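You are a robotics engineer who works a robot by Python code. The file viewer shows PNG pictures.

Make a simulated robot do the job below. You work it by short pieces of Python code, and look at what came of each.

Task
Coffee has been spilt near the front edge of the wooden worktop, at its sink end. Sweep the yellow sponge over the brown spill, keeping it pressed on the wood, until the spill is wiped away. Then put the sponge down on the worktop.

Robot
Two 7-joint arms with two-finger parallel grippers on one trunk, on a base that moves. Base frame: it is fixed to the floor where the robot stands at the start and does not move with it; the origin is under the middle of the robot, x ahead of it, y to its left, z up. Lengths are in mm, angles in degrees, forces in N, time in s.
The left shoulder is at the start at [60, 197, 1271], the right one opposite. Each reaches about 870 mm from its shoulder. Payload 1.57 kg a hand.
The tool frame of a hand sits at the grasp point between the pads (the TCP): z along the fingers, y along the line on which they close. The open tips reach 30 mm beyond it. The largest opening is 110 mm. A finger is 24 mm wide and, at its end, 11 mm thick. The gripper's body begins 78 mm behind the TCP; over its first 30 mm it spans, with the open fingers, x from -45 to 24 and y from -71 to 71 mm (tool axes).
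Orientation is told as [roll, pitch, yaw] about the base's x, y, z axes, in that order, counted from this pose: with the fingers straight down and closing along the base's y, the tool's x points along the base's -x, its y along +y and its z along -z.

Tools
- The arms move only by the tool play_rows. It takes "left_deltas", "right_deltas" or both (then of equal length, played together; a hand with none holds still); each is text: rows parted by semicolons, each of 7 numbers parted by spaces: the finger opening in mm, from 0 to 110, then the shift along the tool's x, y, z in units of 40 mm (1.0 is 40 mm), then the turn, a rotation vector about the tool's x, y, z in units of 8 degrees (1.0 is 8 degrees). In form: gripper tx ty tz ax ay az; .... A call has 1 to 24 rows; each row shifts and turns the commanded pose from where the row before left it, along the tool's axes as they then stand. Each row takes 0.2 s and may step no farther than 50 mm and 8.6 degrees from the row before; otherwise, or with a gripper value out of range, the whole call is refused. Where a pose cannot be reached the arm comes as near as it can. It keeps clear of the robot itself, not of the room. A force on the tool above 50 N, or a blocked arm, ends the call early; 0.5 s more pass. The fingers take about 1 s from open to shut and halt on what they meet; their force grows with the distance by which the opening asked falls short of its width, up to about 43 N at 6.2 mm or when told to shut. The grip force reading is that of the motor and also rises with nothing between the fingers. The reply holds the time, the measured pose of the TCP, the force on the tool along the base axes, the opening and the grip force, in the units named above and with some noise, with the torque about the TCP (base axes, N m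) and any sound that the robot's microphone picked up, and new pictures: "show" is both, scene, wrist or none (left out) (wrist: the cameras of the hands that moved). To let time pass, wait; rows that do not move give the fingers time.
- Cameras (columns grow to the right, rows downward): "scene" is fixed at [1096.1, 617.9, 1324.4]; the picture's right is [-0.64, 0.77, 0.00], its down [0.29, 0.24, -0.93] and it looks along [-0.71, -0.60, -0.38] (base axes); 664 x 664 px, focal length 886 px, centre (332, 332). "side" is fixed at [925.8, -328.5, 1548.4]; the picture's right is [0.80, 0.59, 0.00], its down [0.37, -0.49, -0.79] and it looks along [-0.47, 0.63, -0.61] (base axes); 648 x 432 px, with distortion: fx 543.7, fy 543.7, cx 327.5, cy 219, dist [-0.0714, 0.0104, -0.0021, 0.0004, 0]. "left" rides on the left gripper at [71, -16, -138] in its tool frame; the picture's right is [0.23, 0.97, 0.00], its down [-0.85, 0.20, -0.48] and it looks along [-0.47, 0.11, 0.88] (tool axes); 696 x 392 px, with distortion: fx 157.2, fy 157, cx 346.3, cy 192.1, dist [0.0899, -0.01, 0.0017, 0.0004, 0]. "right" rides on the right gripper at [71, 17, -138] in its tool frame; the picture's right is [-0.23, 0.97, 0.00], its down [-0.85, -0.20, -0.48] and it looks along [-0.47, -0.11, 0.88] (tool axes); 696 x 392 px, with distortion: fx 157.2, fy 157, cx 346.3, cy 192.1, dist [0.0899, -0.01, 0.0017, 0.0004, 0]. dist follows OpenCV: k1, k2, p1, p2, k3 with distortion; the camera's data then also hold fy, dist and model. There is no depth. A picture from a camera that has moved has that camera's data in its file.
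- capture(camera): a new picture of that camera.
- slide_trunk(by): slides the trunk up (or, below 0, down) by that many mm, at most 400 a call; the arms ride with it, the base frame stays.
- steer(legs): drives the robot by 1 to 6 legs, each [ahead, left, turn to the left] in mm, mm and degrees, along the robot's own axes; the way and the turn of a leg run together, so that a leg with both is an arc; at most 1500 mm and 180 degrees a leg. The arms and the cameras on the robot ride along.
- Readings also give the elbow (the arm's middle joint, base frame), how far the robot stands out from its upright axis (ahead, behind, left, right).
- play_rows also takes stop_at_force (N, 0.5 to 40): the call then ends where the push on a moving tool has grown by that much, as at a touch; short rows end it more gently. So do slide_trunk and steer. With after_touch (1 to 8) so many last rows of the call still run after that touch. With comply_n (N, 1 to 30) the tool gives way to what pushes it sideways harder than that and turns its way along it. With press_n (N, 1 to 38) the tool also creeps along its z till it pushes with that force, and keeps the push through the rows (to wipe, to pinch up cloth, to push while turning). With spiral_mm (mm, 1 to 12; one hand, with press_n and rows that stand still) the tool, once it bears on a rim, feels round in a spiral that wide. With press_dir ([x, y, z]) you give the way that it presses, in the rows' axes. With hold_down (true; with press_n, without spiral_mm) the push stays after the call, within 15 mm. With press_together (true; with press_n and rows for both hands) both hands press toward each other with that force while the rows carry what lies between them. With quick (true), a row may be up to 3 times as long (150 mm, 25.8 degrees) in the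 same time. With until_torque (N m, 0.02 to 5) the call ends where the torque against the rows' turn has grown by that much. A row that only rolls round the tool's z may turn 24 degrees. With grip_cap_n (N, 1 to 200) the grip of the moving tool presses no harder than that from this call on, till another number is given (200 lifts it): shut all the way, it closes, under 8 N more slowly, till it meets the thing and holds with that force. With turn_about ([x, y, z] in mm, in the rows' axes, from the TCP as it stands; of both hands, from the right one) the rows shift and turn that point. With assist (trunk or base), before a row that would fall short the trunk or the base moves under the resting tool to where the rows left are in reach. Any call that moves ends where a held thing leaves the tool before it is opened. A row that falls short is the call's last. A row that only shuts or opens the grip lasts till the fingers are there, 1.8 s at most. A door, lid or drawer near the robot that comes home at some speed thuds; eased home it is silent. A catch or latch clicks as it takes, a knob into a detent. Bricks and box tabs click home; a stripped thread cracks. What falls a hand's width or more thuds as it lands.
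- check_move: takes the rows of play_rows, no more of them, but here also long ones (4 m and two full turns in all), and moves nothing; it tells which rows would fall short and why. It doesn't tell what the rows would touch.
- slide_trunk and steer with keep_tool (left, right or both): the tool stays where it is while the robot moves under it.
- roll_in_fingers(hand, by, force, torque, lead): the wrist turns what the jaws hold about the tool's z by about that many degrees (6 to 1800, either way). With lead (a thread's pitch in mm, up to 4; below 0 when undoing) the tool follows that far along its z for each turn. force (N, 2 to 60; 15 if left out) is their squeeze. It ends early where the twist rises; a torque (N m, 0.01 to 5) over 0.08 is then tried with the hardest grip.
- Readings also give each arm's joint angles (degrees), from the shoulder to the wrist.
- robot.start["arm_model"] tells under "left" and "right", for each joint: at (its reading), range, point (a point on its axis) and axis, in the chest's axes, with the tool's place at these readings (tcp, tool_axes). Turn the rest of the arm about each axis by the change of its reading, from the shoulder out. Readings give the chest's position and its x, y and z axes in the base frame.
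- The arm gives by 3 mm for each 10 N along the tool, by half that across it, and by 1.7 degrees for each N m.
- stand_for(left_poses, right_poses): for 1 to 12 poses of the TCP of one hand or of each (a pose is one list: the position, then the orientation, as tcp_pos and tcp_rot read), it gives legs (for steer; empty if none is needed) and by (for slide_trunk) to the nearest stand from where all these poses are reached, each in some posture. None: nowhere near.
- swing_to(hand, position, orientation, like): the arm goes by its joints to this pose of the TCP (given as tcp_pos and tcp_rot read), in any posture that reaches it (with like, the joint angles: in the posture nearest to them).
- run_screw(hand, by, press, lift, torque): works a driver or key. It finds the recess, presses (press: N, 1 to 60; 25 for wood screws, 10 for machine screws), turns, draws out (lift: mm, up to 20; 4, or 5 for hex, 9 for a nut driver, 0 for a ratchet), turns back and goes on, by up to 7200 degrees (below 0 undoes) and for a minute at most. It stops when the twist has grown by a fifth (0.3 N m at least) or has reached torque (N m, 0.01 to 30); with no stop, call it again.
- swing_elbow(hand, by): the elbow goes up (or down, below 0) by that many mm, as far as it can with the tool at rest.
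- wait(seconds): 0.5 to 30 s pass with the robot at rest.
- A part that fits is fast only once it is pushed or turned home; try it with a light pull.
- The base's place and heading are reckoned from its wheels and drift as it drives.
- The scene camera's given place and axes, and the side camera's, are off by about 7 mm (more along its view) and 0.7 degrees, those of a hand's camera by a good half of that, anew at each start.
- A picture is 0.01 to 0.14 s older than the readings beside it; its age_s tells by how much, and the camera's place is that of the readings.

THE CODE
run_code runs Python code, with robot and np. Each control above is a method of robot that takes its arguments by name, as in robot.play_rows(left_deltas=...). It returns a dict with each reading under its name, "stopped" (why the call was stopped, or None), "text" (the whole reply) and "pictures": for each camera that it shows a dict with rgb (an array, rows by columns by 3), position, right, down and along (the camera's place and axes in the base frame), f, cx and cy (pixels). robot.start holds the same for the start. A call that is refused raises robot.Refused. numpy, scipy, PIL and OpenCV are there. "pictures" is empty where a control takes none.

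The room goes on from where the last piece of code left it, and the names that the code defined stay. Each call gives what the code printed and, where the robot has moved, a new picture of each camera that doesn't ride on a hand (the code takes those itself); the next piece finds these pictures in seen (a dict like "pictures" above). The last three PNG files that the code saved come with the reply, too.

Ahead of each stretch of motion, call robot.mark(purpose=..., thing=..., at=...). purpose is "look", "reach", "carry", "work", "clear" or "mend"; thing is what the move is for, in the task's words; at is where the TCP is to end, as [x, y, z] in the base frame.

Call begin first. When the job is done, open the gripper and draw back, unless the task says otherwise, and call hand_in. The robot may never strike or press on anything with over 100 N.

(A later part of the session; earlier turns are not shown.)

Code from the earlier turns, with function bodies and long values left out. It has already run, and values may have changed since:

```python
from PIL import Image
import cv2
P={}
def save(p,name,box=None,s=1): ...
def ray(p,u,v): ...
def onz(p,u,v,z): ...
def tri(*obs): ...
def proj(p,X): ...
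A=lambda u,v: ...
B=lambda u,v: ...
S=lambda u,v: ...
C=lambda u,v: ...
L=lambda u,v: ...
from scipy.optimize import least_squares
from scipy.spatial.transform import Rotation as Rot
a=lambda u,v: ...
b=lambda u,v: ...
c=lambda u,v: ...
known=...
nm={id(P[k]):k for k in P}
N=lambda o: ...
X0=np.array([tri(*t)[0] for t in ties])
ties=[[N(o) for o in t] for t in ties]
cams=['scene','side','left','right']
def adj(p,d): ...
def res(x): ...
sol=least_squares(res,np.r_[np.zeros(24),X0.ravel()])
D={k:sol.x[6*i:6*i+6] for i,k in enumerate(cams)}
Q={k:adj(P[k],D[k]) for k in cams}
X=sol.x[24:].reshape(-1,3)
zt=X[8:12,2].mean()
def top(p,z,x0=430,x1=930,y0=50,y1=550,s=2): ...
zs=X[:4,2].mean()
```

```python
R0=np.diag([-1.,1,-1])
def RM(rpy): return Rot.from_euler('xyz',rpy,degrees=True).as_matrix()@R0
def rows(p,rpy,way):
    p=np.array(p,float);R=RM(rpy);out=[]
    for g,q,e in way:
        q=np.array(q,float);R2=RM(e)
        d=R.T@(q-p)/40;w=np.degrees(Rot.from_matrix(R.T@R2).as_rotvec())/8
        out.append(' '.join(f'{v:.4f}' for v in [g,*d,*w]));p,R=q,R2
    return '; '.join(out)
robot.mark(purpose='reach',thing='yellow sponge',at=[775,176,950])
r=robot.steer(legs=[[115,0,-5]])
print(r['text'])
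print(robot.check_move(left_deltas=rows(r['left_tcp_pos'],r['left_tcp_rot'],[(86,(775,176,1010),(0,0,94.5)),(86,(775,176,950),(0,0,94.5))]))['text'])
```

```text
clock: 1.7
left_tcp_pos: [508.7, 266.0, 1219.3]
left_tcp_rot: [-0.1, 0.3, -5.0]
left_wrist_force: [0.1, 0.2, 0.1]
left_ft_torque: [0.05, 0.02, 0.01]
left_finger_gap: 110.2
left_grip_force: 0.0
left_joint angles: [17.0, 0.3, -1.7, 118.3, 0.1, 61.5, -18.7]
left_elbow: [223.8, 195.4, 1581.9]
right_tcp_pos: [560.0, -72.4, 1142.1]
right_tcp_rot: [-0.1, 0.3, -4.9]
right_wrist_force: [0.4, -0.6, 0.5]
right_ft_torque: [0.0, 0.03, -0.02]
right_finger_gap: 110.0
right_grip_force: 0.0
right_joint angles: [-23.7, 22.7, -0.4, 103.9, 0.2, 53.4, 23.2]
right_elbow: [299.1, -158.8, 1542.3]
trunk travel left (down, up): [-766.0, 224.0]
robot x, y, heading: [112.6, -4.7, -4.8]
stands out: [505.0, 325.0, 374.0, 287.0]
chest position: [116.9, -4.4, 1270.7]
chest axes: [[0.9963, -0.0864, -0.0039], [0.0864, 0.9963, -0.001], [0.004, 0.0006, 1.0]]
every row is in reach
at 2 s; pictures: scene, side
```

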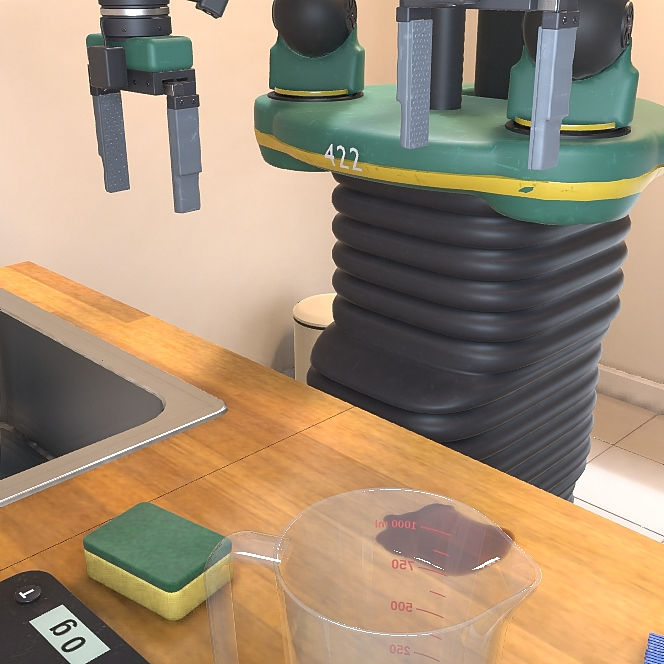

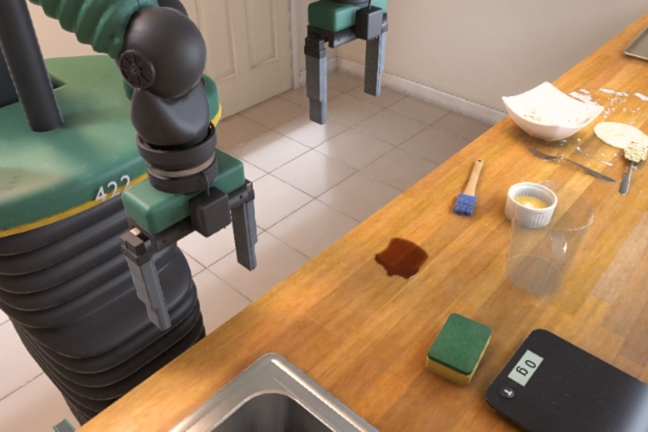

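```python
def ease(n,k=2):
    w=np.ones(n)
    for i in range(k): w[i]=w[-1-i]=(i+1)/(k+1)
    return np.cumsum(w)/w.sum()
def bez(pts,ss):
    pts=np.array(pts,float);t=np.linspace(0,1,400)[:,None,None];c=np.repeat(pts[None],400,0)
    while c.shape[1]>1:c=c[:,:-1]*(1-t)+c[:,1:]*t
    c=c[:,0];l=np.r_[0,np.cumsum(np.linalg.norm(np.diff(c,axis=0),axis=1))]
    return np.stack([np.interp(ss*l[-1],l,c[:,i]) for i in range(3)],1)
def curve(r,ctrl,end,e1,g0,g1,n,k=2):
    p0=np.array(r['left_tcp_pos']);e0=np.array(r['left_tcp_rot']);ss=ease(n,k)
    return [(g0+(g1-g0)*s,q,e0+(np.array(e1)-e0)*s) for s,q in zip(ss,bez([p0,*ctrl,end],ss))]
def brief(r): print({k:r[k] for k in r if k.startswith('left') or k in('stopped','clock')})
way=curve(r,[(765,176,1130)],(775,176,995),(0,0,94.5),110,86,15)
r=robot.play_rows(left_deltas=rows(r['left_tcp_pos'],r['left_tcp_rot'],way),show='both')
brief(r)
def fingers(r):
    p=np.array(r['left_tcp_pos']);R=RM(r['left_tcp_rot']);g=r['left_finger_gap']/2
    return np.array([p+R@np.array([x,s*(g+t),30]) for s in(-1,1) for t in(0,11) for x in(-12,12)])
def over(k,p,pts,box,s,name):
    q=adj(p,D[k]) if k in('scene','side') else p
    im=np.array(Image.fromarray(p['rgb']).crop(box).resize(((box[2]-box[0])*s,(box[3]-box[1])*s),Image.BICUBIC))
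    for u,v in proj(q,pts):cv2.circle(im,(int((u+.5-box[0])*s),int((v+.5-box[1])*s)),3,(255,0,0),-1)
    Image.fromarray(im).save(name)
pts=np.vstack([fingers(r),X[:4]])
pic={k:robot.capture(camera=k)['pictures'][k] for k in('scene','side','left')}
over('scene',pic['scene'],pts,(0,340,330,664),3,'a.png');over('side',pic['side'],pts,(380,200,580,420),4,'b.png');over('left',pic['left'],pts,(180,60,520,300),4,'c.png')
```

```text
{'stopped': None, 'clock': 5.7, 'left_tcp_pos': [772.2, 174.3, 997.7], 'left_tcp_rot': [-0.1, 0.1, 94.5], 'left_wrist_force': [-0.2, 0.9, 0.5], 'left_ft_torque': [0.0, 0.03, 0.02], 'left_finger_gap': 86.8, 'left_grip_force': 0.1, 'left_joint angles': [-2.4, 65.3, -13.0, 56.1, 13.7, 59.6, 89.4], 'left_elbow': [484.1, 157.9, 1369.8], "left joints allow a turn about the tool's z of": [290.0, -90.0]}
at 6 s; pictures: scene, side, a.png, b.png, c.png
```

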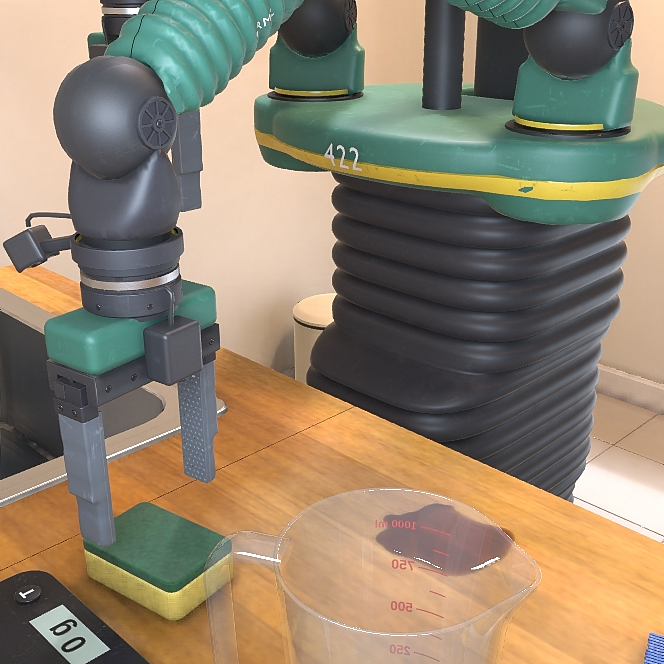

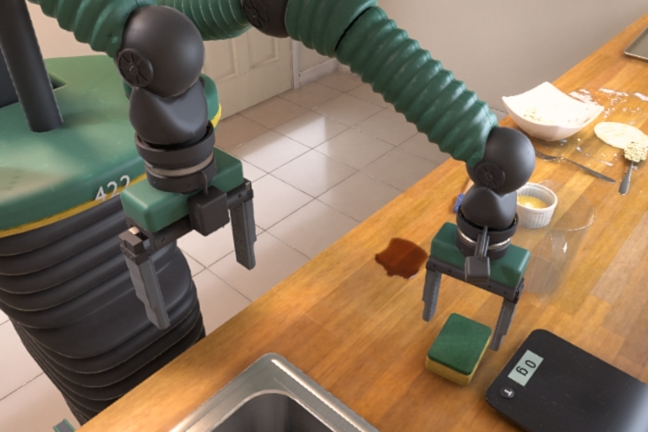

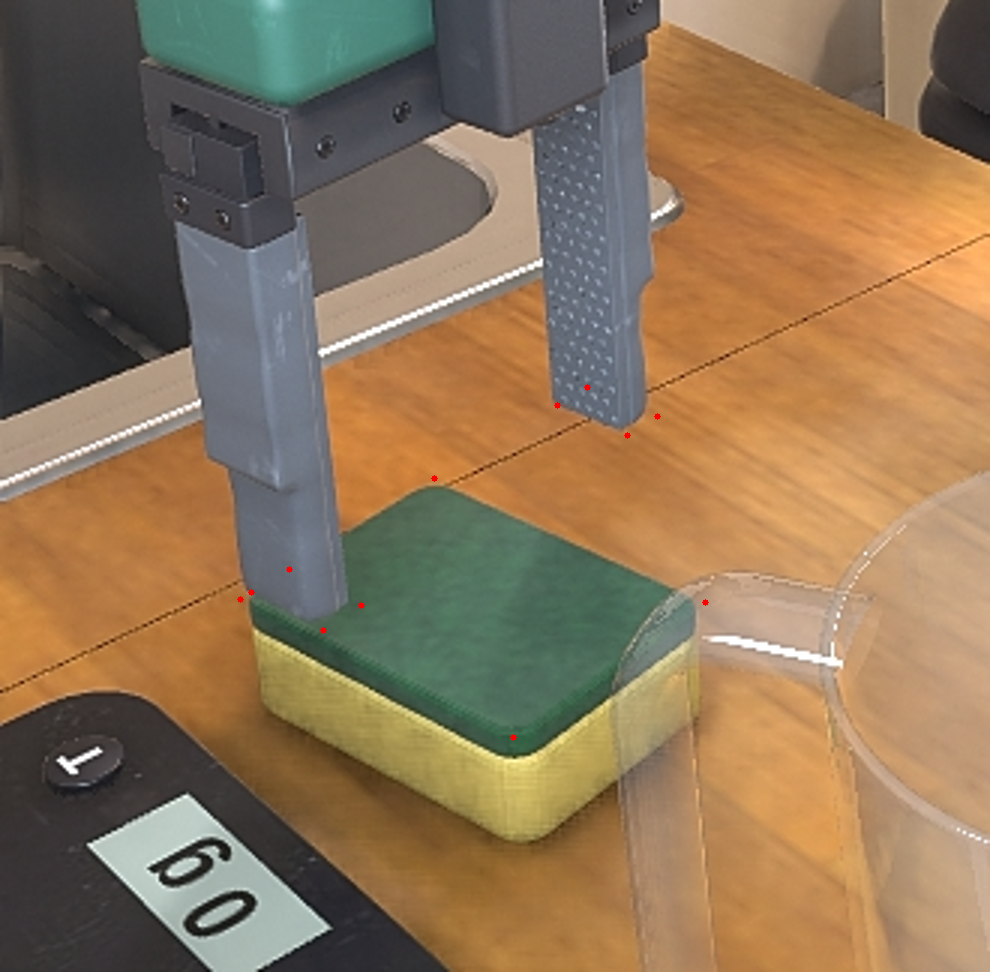

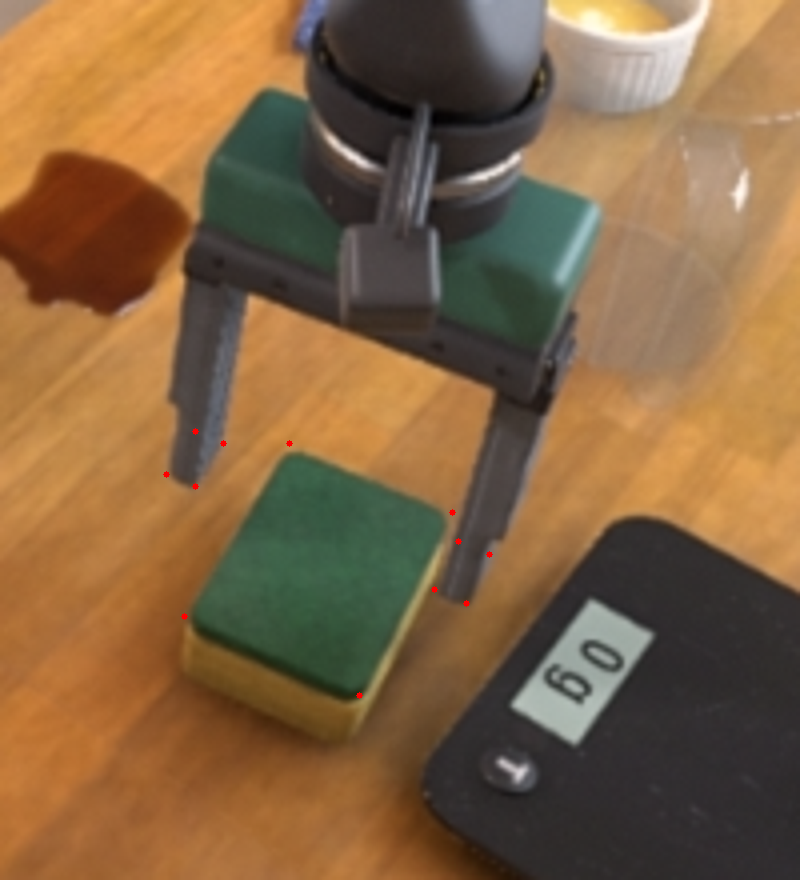

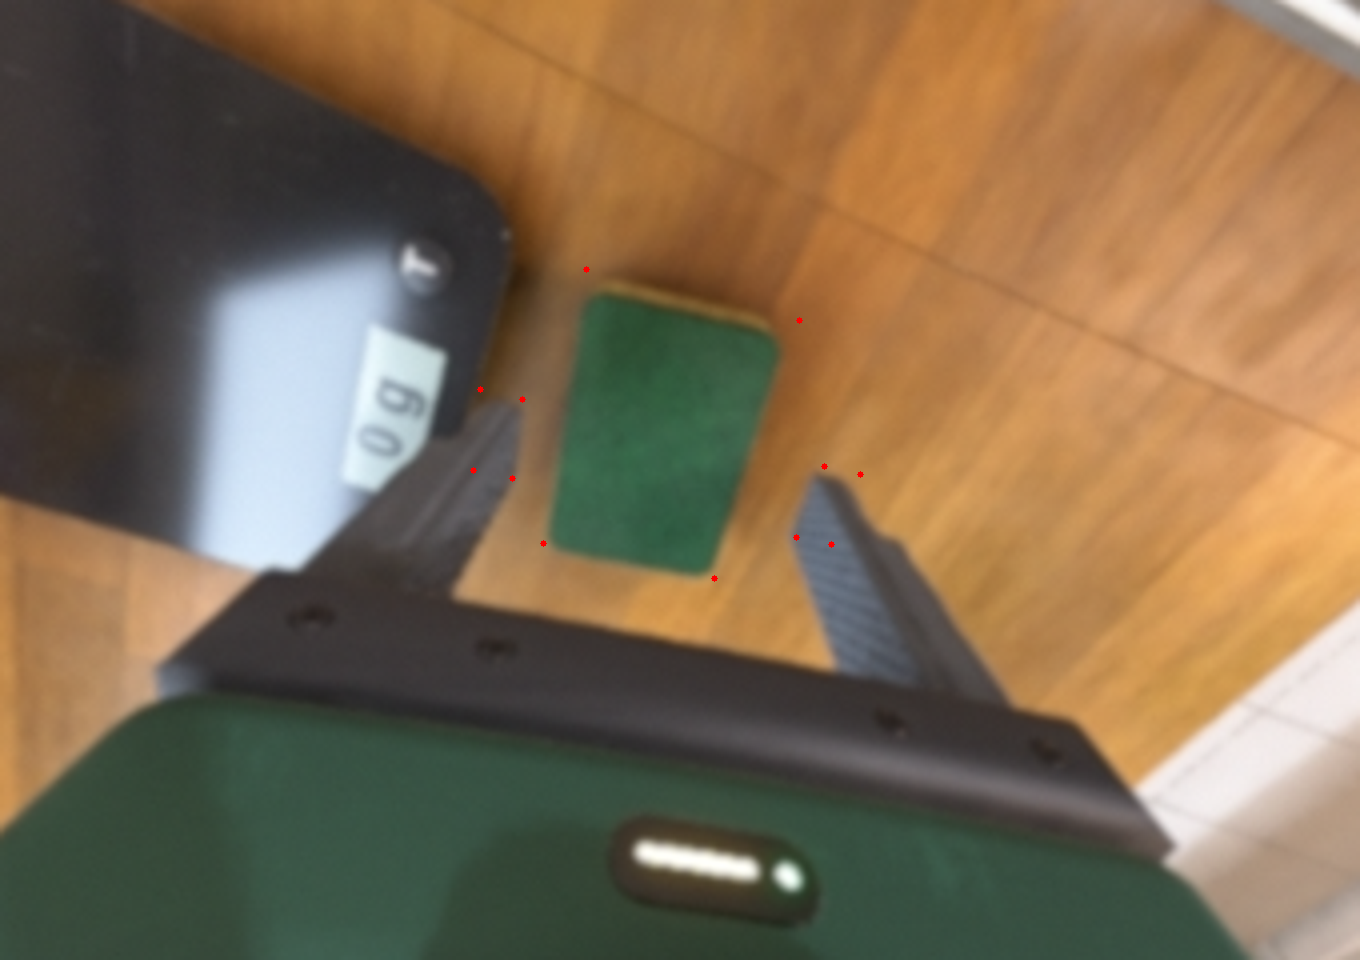

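```python
way=curve(r,[],(774.5,176,948),(0,0,94.5),86,86,5,1)
r=robot.play_rows(left_deltas=rows(r['left_tcp_pos'],r['left_tcp_rot'],way)+'; 86 0 0 0 0 0 0; 0 0 0 0 0 0 0; 0 0 0 0 0 0 0',grip_cap_n=25,show='both')
print(r['text'])
pic={k:robot.capture(camera=k)['pictures'][k] for k in('scene','side','left')}
save(pic['scene'],'a.png',(0,400,330,664),3);save(pic['left'],'c.png',(180,60,520,300),3)
```

```text
clock: 10.3
left_tcp_pos: [775.5, 176.0, 949.0]
left_tcp_rot: [0.0, 0.0, 94.5]
left_wrist_force: [0.1, 0.7, 2.0]
left_mean force: [0.19, 0.19, 0.96]
left_ft_torque: [0.01, 0.0, -0.03]
left_finger_gap: 27.1
left_grip_force: 17.6
left_joint angles: [-1.7, 72.2, -12.6, 51.8, 14.1, 57.0, 89.5]
left_elbow: [494.4, 158.8, 1334.6]
right_tcp_pos: [557.2, -71.8, 1143.5]
right_tcp_rot: [-0.1, 0.2, -4.9]
right_wrist_force: [0.5, 0.3, 0.6]
right_mean force: [0.06, 0.12, 0.09]
right_ft_torque: [0.05, 0.01, 0.01]
right_finger_gap: 110.0
right_grip_force: 0.1
right_joint angles: [-23.7, 22.5, -0.4, 104.2, 0.1, 53.3, 23.2]
right_elbow: [297.0, -155.8, 1546.7]
left joints allow a turn about the tool's z of: [290.0, -90.0]
trunk travel left (down, up): [-766.0, 224.0]
robot x, y, heading: [112.6, -4.7, -4.7]
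stands out: [704.0, 325.0, 285.0, 287.0]
chest position: [114.9, -3.9, 1269.6]
chest axes: [[0.9963, -0.0862, -0.0024], [0.0862, 0.9963, -0.0007], [0.0024, 0.0005, 1.0]]
at 10 s; pictures: scene, side, a.png, c.png
```

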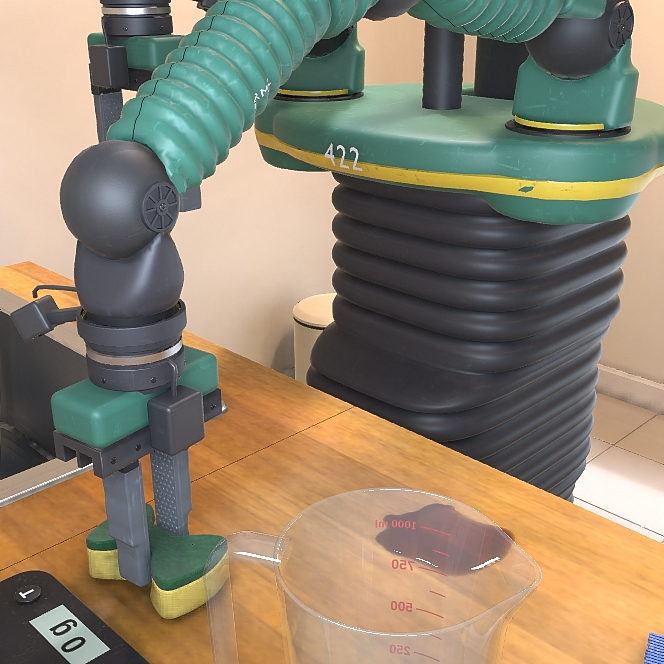

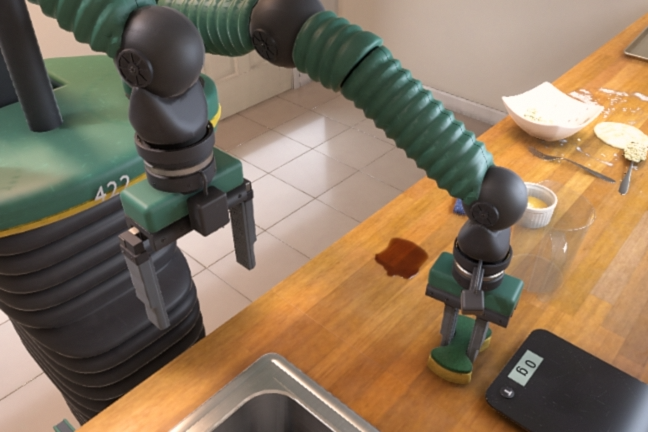

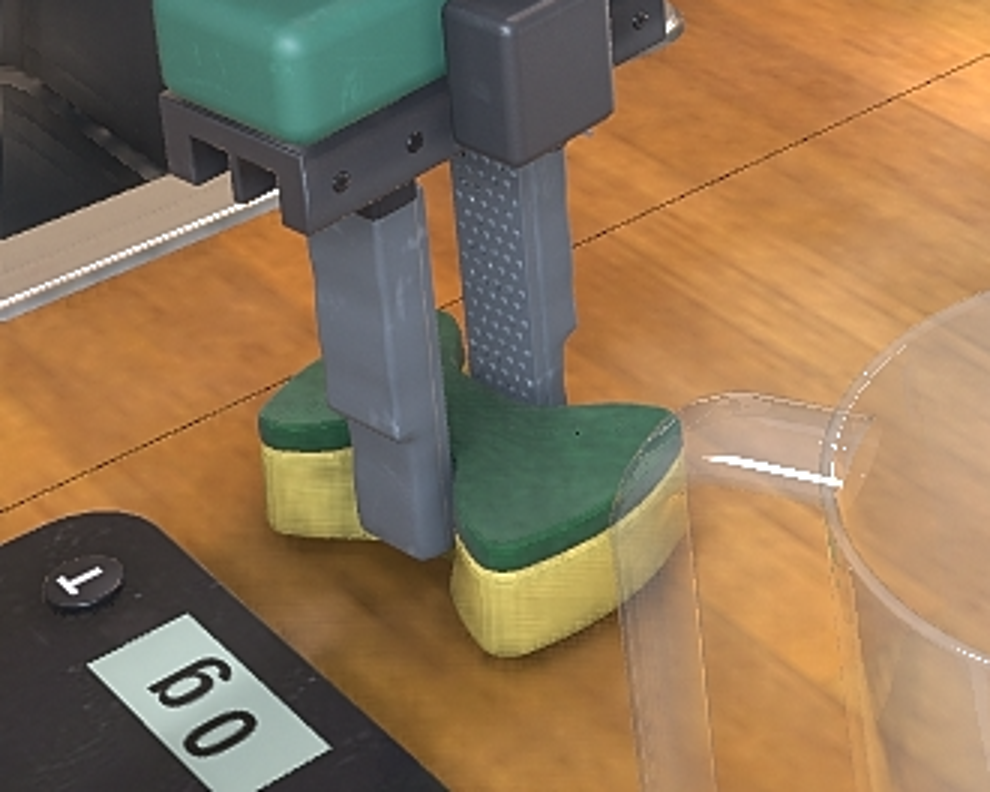

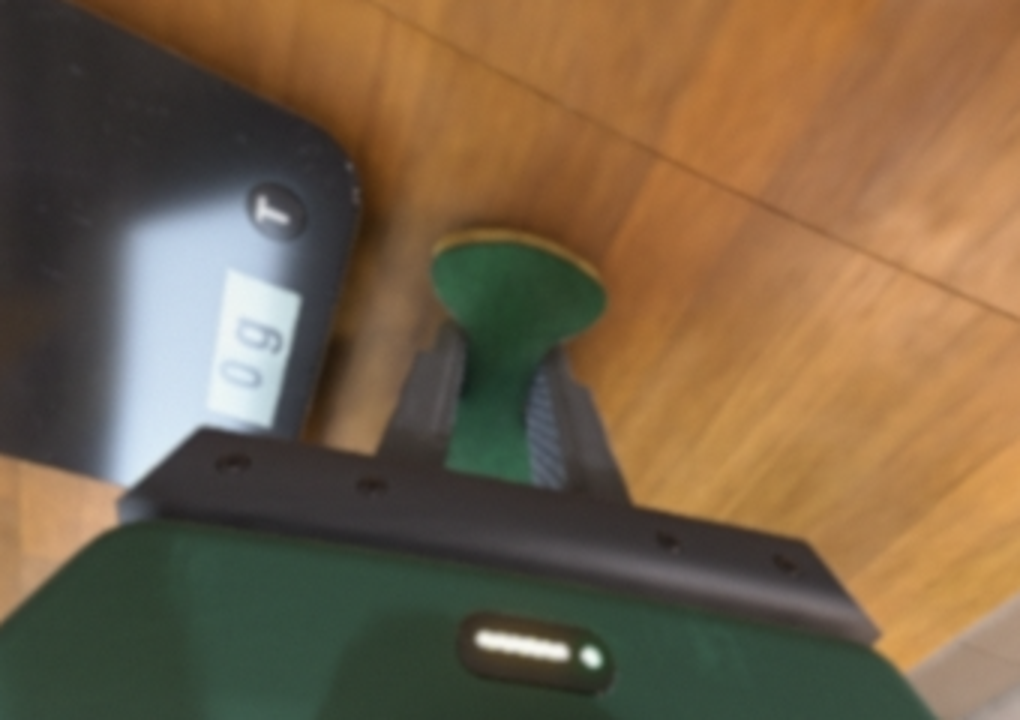

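```python
robot.mark(purpose='carry',thing='yellow sponge',at=[583,198,948])
way=curve(r,[(760,177,1005),(590,197,1005)],(583,198,950),(0,0,90),40,40,10,2)
r=robot.play_rows(left_deltas=rows(r['left_tcp_pos'],r['left_tcp_rot'],way))
brief(r)
if not r['stopped']:
    robot.mark(purpose='work',thing='brown spill',at=[583,198,945])
    r=robot.play_rows(left_deltas='; '.join(['40 0 0 0 0 0 0']*3),press_n=5)
    brief(r)
pic={k:robot.capture(camera=k)['pictures'][k] for k in('scene','side','left','right')}
save(pic['scene'],'a.png',(200,350,560,620),3);save(pic['side'],'b.png',(280,180,480,380),4);save(pic['right'],'c.png',(400,60,696,300),4)
```

```text
{'stopped': None, 'clock': 13.3, 'left_tcp_pos': [580.8, 198.7, 948.7], 'left_tcp_rot': [-0.2, -0.1, 89.9], 'left_wrist_force': [-0.7, 0.8, 1.6], 'left_ft_torque': [0.0, -0.05, 0.02], 'left_finger_gap': 41.4, 'left_grip_force': 8.1, 'left_joint angles': [-0.8, 44.8, -8.5, 113.8, 15.8, 22.3, 74.9], 'left_elbow': [431.0, 168.4, 1466.0], "left joints allow a turn about the tool's z of": [310.0, -130.0]}
{'stopped': None, 'clock': 14.2, 'left_tcp_pos': [581.9, 197.2, 947.7], 'left_tcp_rot': [-0.1, -0.1, 89.9], 'left_wrist_force': [-0.6, 0.5, 3.5], 'left_mean force': [-0.35, 0.16, 2.02], 'left_ft_torque': [0.04, 0.01, -0.02], 'left_finger_gap': 41.1, 'left_grip_force': 8.6, 'left_joint angles': [-0.7, 45.1, -8.5, 113.6, 15.8, 22.2, 74.9], 'left_elbow': [432.3, 169.4, 1465.7], "left joints allow a turn about the tool's z of": [310.0, -130.0]}
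at 14 s; pictures: scene, side, a.png, b.png, c.png
```

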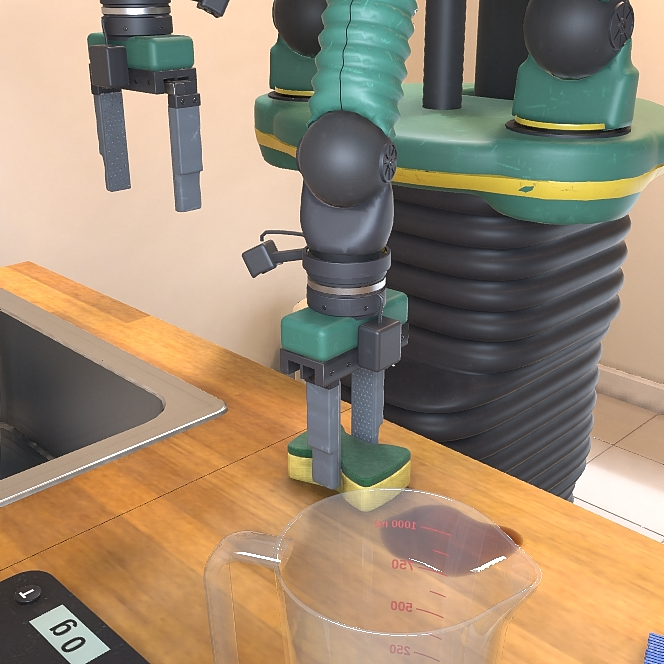

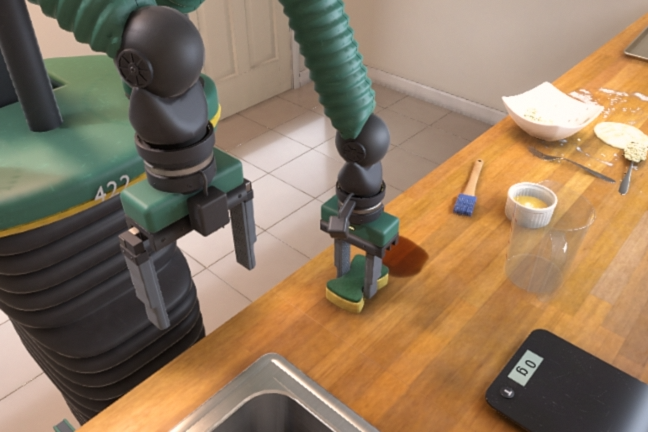

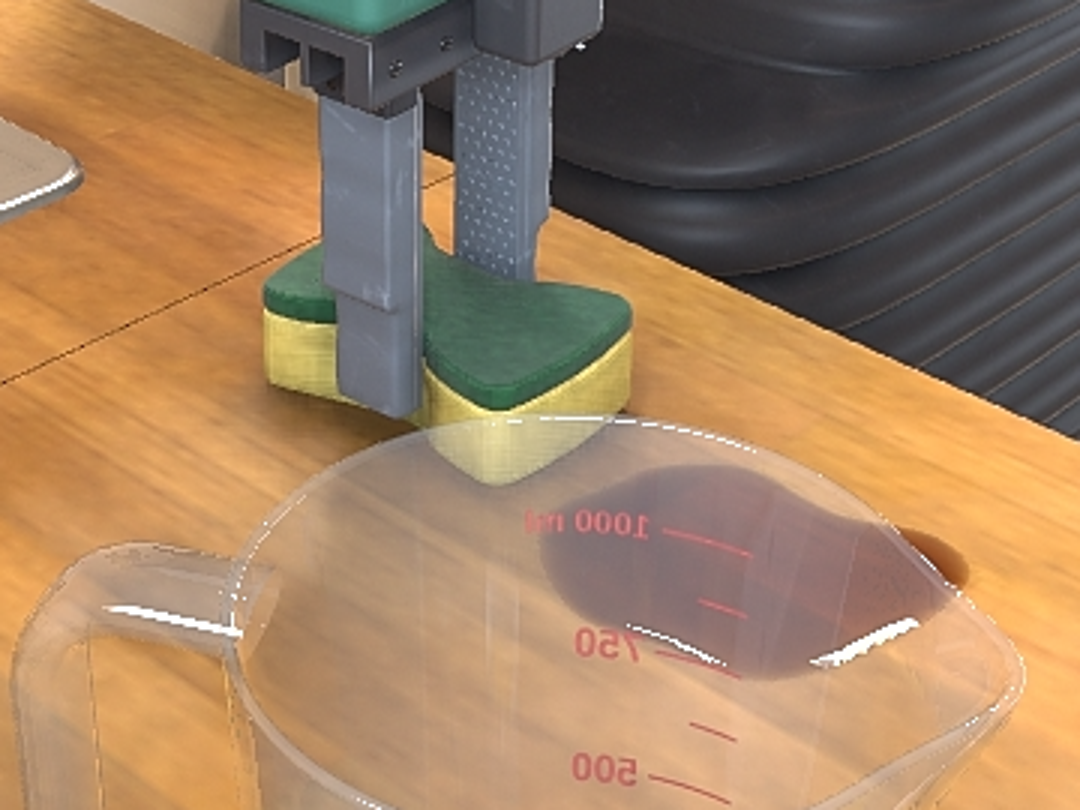

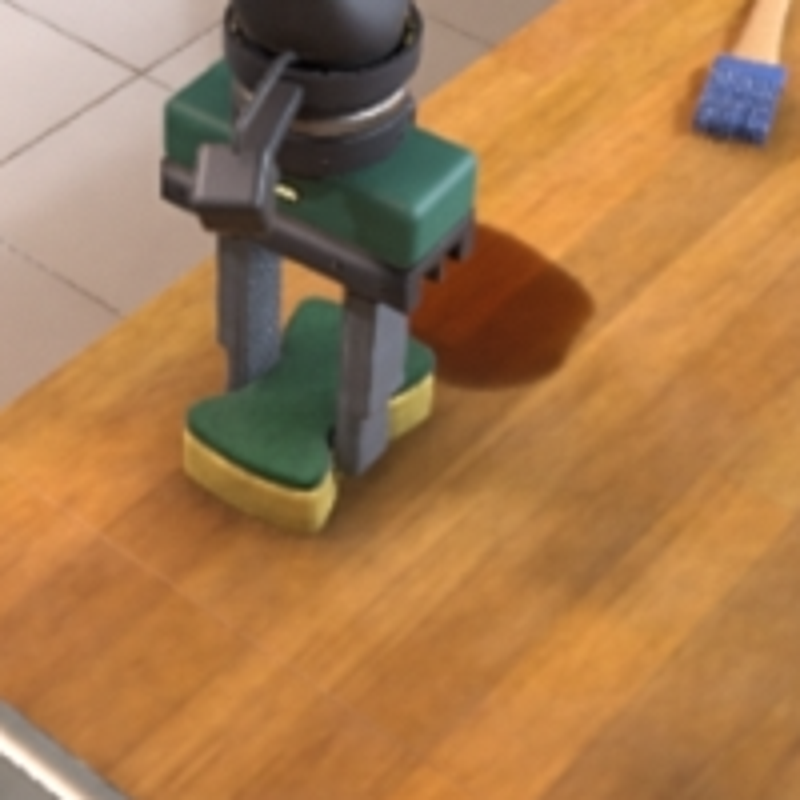

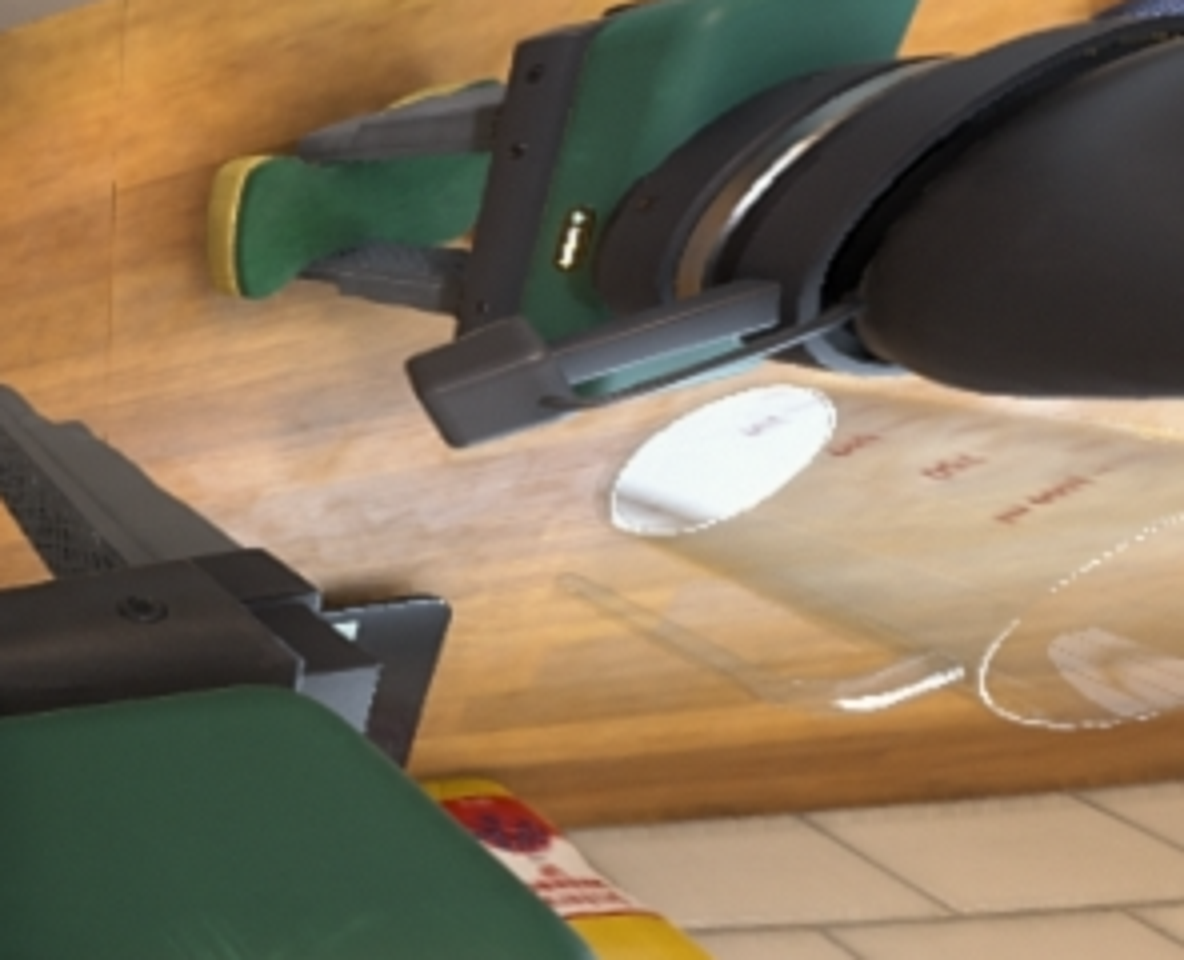

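```python
def maps(name='m.png'):
    global pic
    pic={k:robot.capture(camera=k)['pictures'][k] for k in('scene','side','left','right')}
    save(np.hstack([top(adj(pic[k],D[k]),zt,460,740,160,480,2.5) for k in('scene','side')]),name)
maps()
```

```text
at 14 s; pictures: m.png
```

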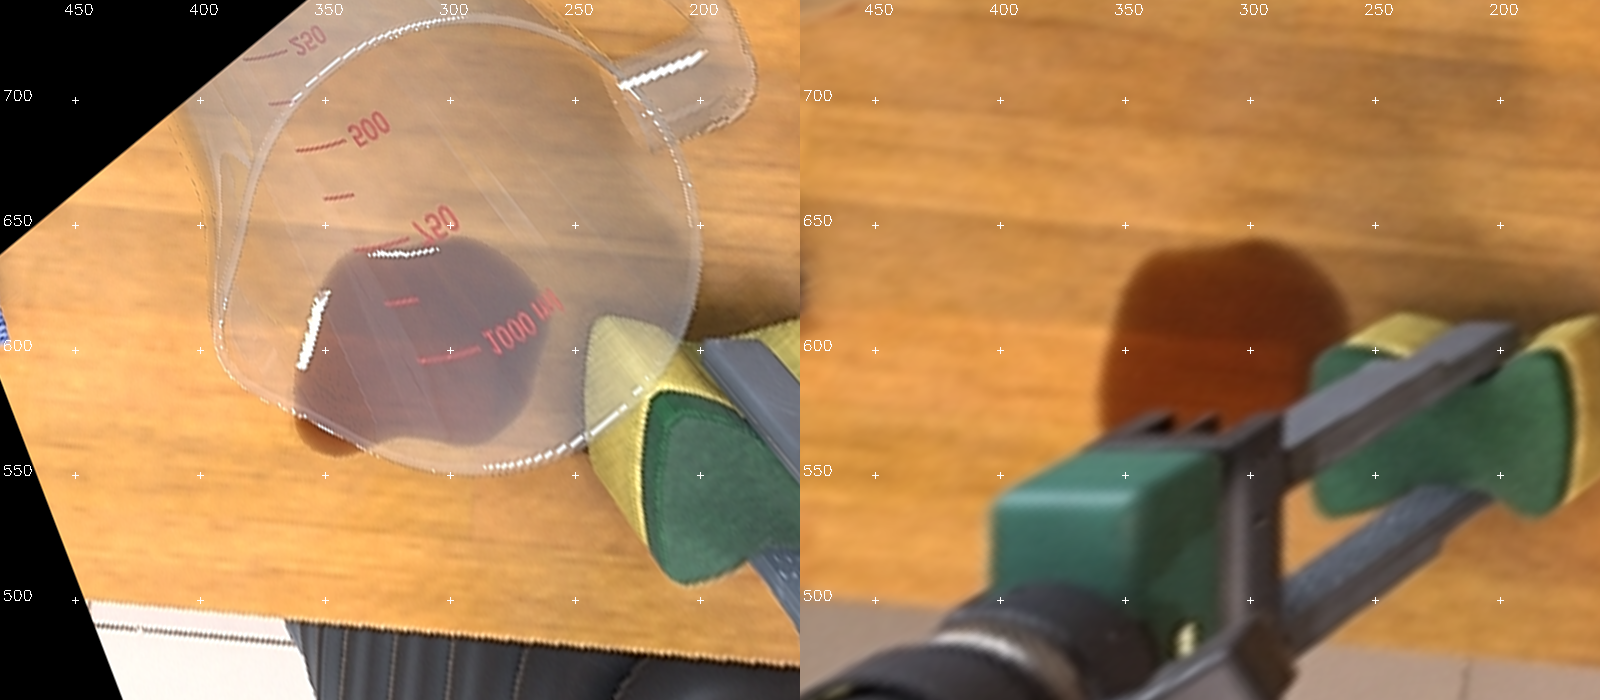

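```python
def poly(pts,n,k=1):
    c=np.array(pts,float);l=np.r_[0,np.cumsum(np.linalg.norm(np.diff(c,axis=0),axis=1))]
    return np.stack([np.interp(ease(n,k)*l[-1],l,c[:,i]) for i in range(2)],1)
def wipe(pts,n,f=5):
    global r
    p=np.array(r['left_tcp_pos'])
    way=[(40,(*q,p[2]),(0,0,90)) for q in poly([p[:2],*pts],n)]
    robot.mark(purpose='work',thing='brown spill',at=[float(pts[-1][0]),float(pts[-1][1]),float(p[2])])
    r=robot.play_rows(left_deltas=rows(p,(0,0,90),way),press_n=f);brief(r)
wipe([(577,225),(576,370),(581,386),(592,394),(602,395)],18)
maps('a.png');save(pic['left'],'c.png',(150,0,550,300),3)
if not r['stopped'] and r['left_tcp_pos'][2]>941:
    wipe([(613,392),(622,383),(625,368),(623,200)],18)
    maps('b.png')
```

```text
{'stopped': None, 'clock': 18.1, 'left_tcp_pos': [599.8, 395.7, 945.5], 'left_tcp_rot': [0.2, 0.1, 89.9], 'left_wrist_force': [-2.4, -1.2, 5.4], 'left_ft_torque': [-0.04, 0.1, -0.04], 'left_finger_gap': 41.1, 'left_grip_force': 7.9, 'left_joint angles': [25.7, 52.5, -8.1, 95.8, 12.0, 32.8, 54.0], 'left_elbow': [434.3, 286.9, 1434.0], "left joints allow a turn about the tool's z of": [280.0, -150.0]}
{'stopped': None, 'clock': 22.2, 'left_tcp_pos': [626.3, 203.1, 945.3], 'left_tcp_rot': [-0.2, -0.3, 89.9], 'left_wrist_force': [-0.3, 2.6, 5.8], 'left_ft_torque': [0.1, 0.01, -0.02], 'left_finger_gap': 41.1, 'left_grip_force': 8.5, 'left_joint angles': [-1.3, 49.9, -10.3, 102.6, 15.8, 28.6, 75.6], 'left_elbow': [447.3, 164.1, 1444.4], "left joints allow a turn about the tool's z of": [310.0, -120.0]}
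at 22 s; pictures: scene, side, a.png, c.png, b.png
```

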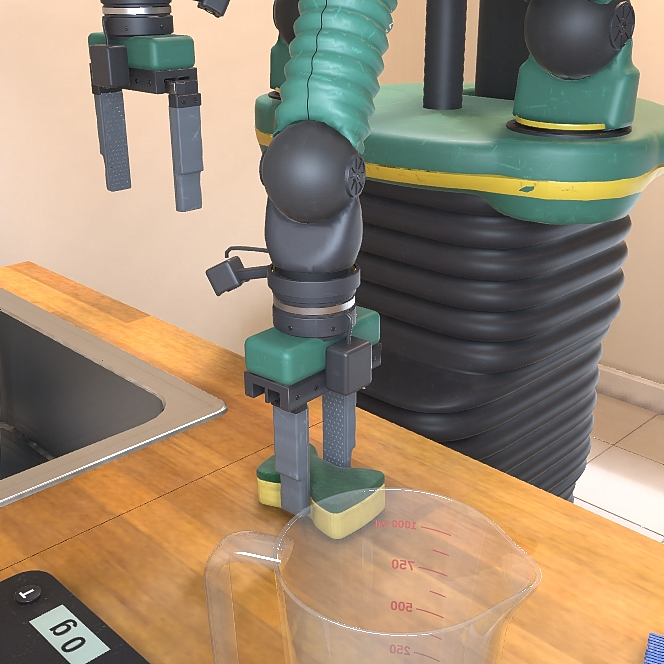

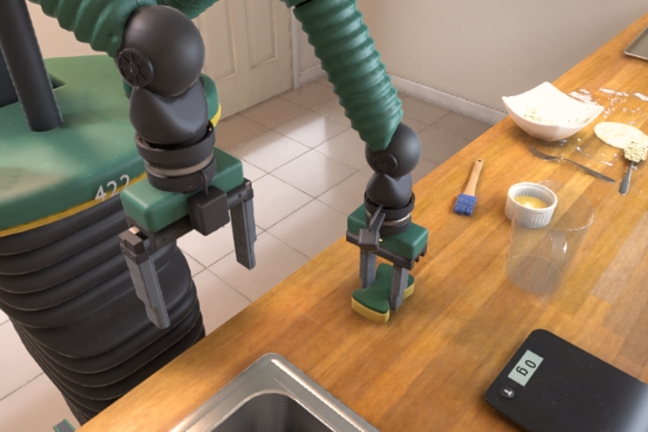

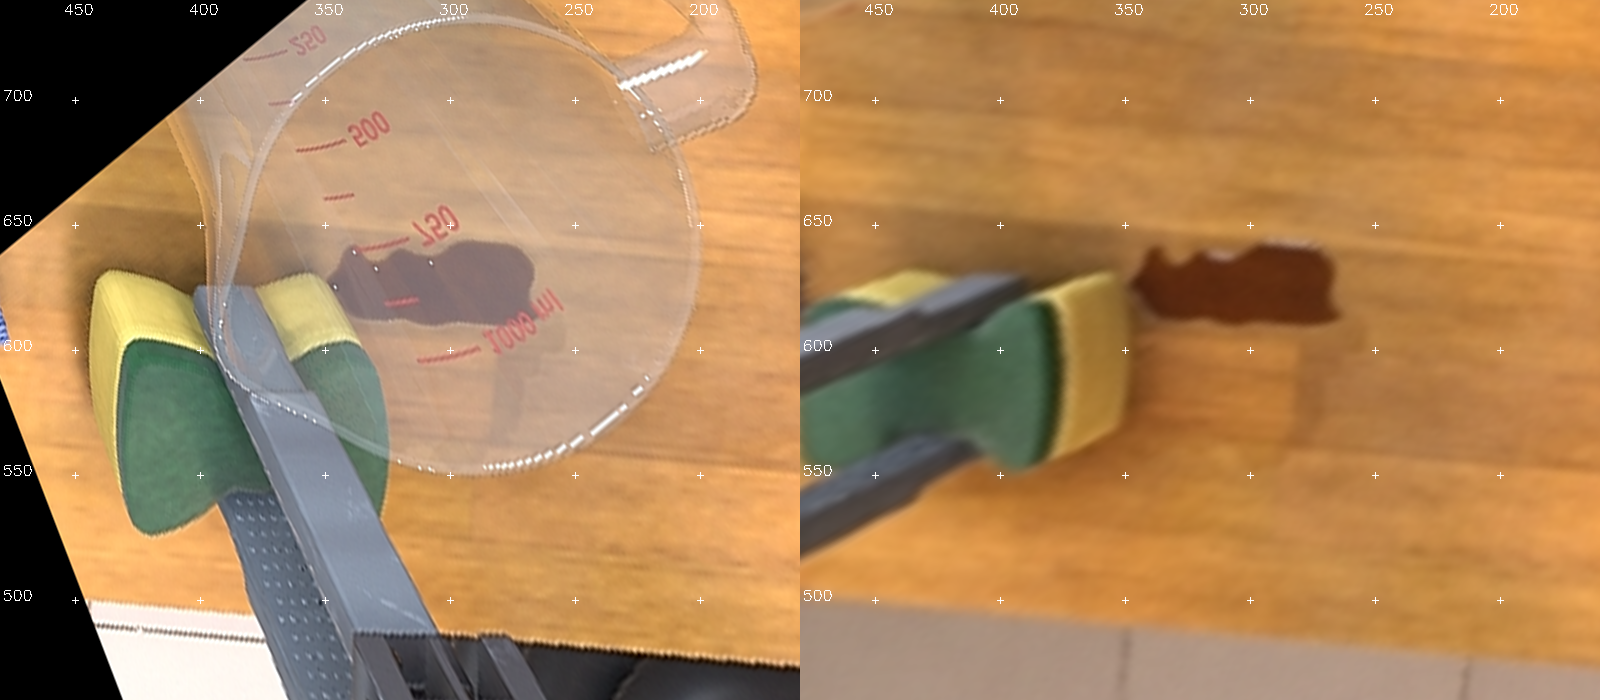

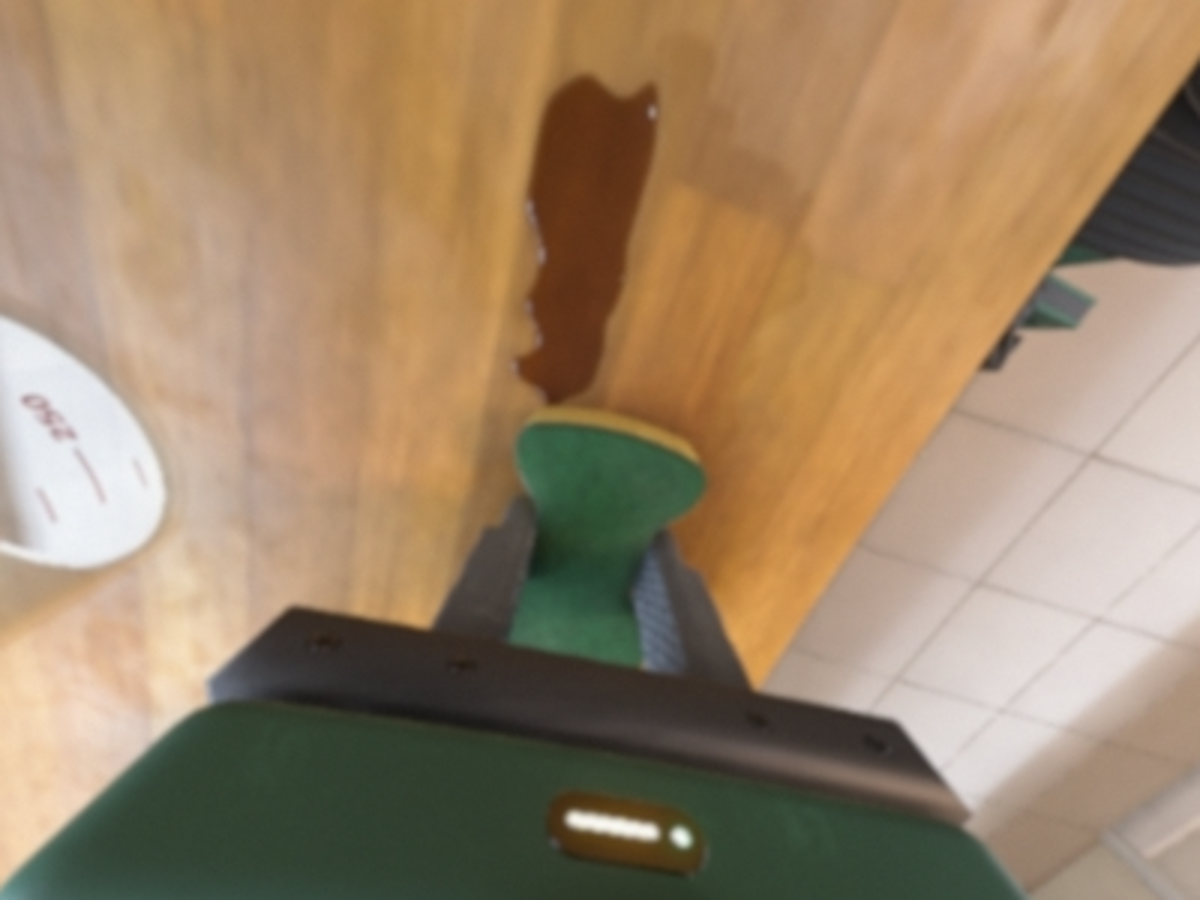

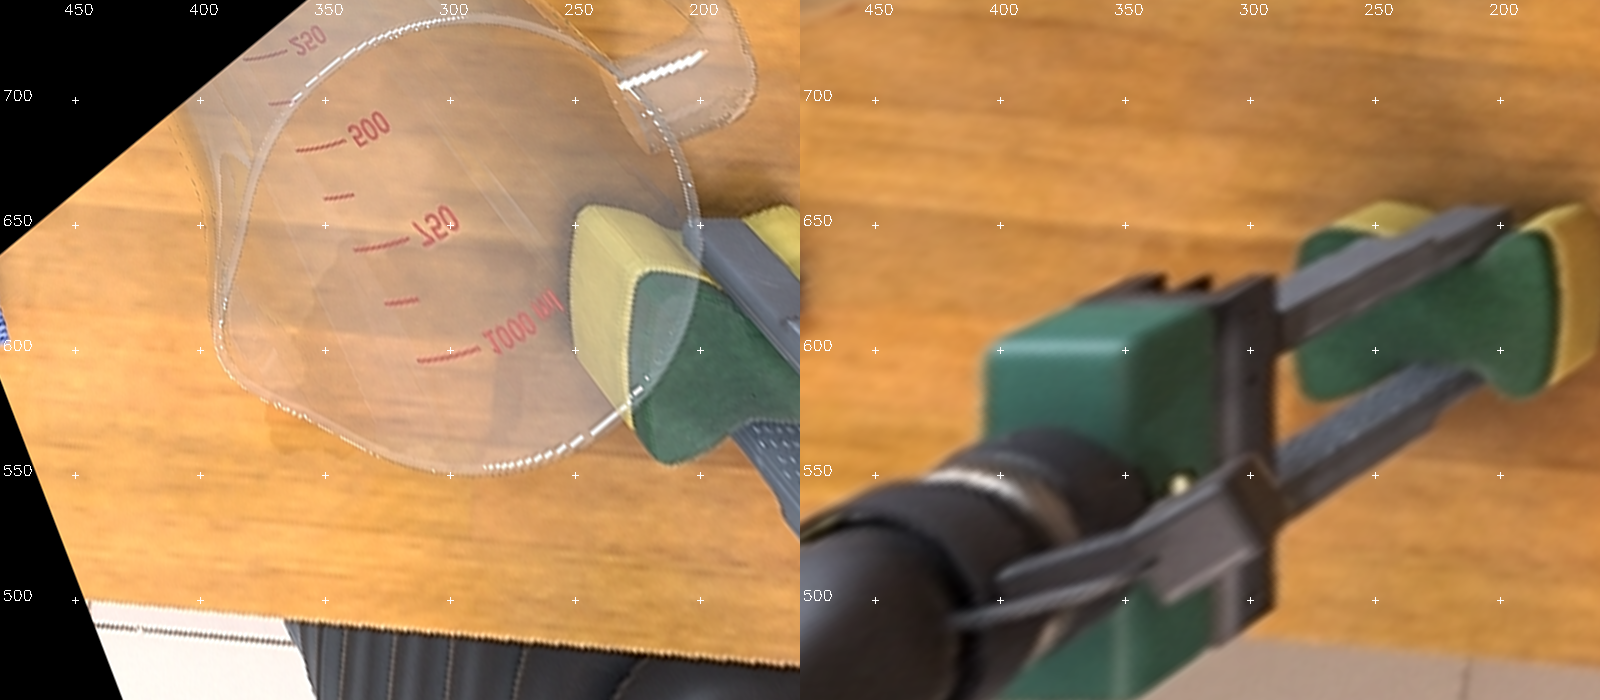

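```python
def avg(k,n=8):
    ps=[robot.capture(camera=k)['pictures'][k] for _ in range(n)]
    p=dict(ps[-1]);p['rgb']=np.mean([q['rgb'] for q in ps],0).round().astype(np.uint8);return p
sc=avg('scene');lf=avg('left')
save(sc,'a.png',(240,440,640,640),4)
ratio=cv2.GaussianBlur(sc['rgb'].astype(float),(0,0),1)/cv2.GaussianBlur(P['scene']['rgb'].astype(float)+.01,(0,0),1)
save(np.clip(128+(ratio-1)*600,0,255).astype(np.uint8),'b.png',(240,440,640,640),4)
save(lf,'c.png',(150,0,550,300),3)
for q in [(562,366),(565,368),(562,380),(548,360),(575,395),(575,420),(625,380)]:
    u,v=proj(Q['scene'],(*q,zt))[0].round().astype(int);print(q,ratio[v,u].round(3))
```

```text
(562, 366) [1.106 1.066 1.066]
(565, 368) [1.097 1.054 1.053]
(562, 380) [1.135 1.138 1.225]
(548, 360) [1.186 1.186 1.262]
(575, 395) [1.067 1.105 1.159]
(575, 420) [1.056 1.059 1.092]
(625, 380) [1.119 1.107 1.1  ]
at 22 s; pictures: a.png, b.png, c.png
```

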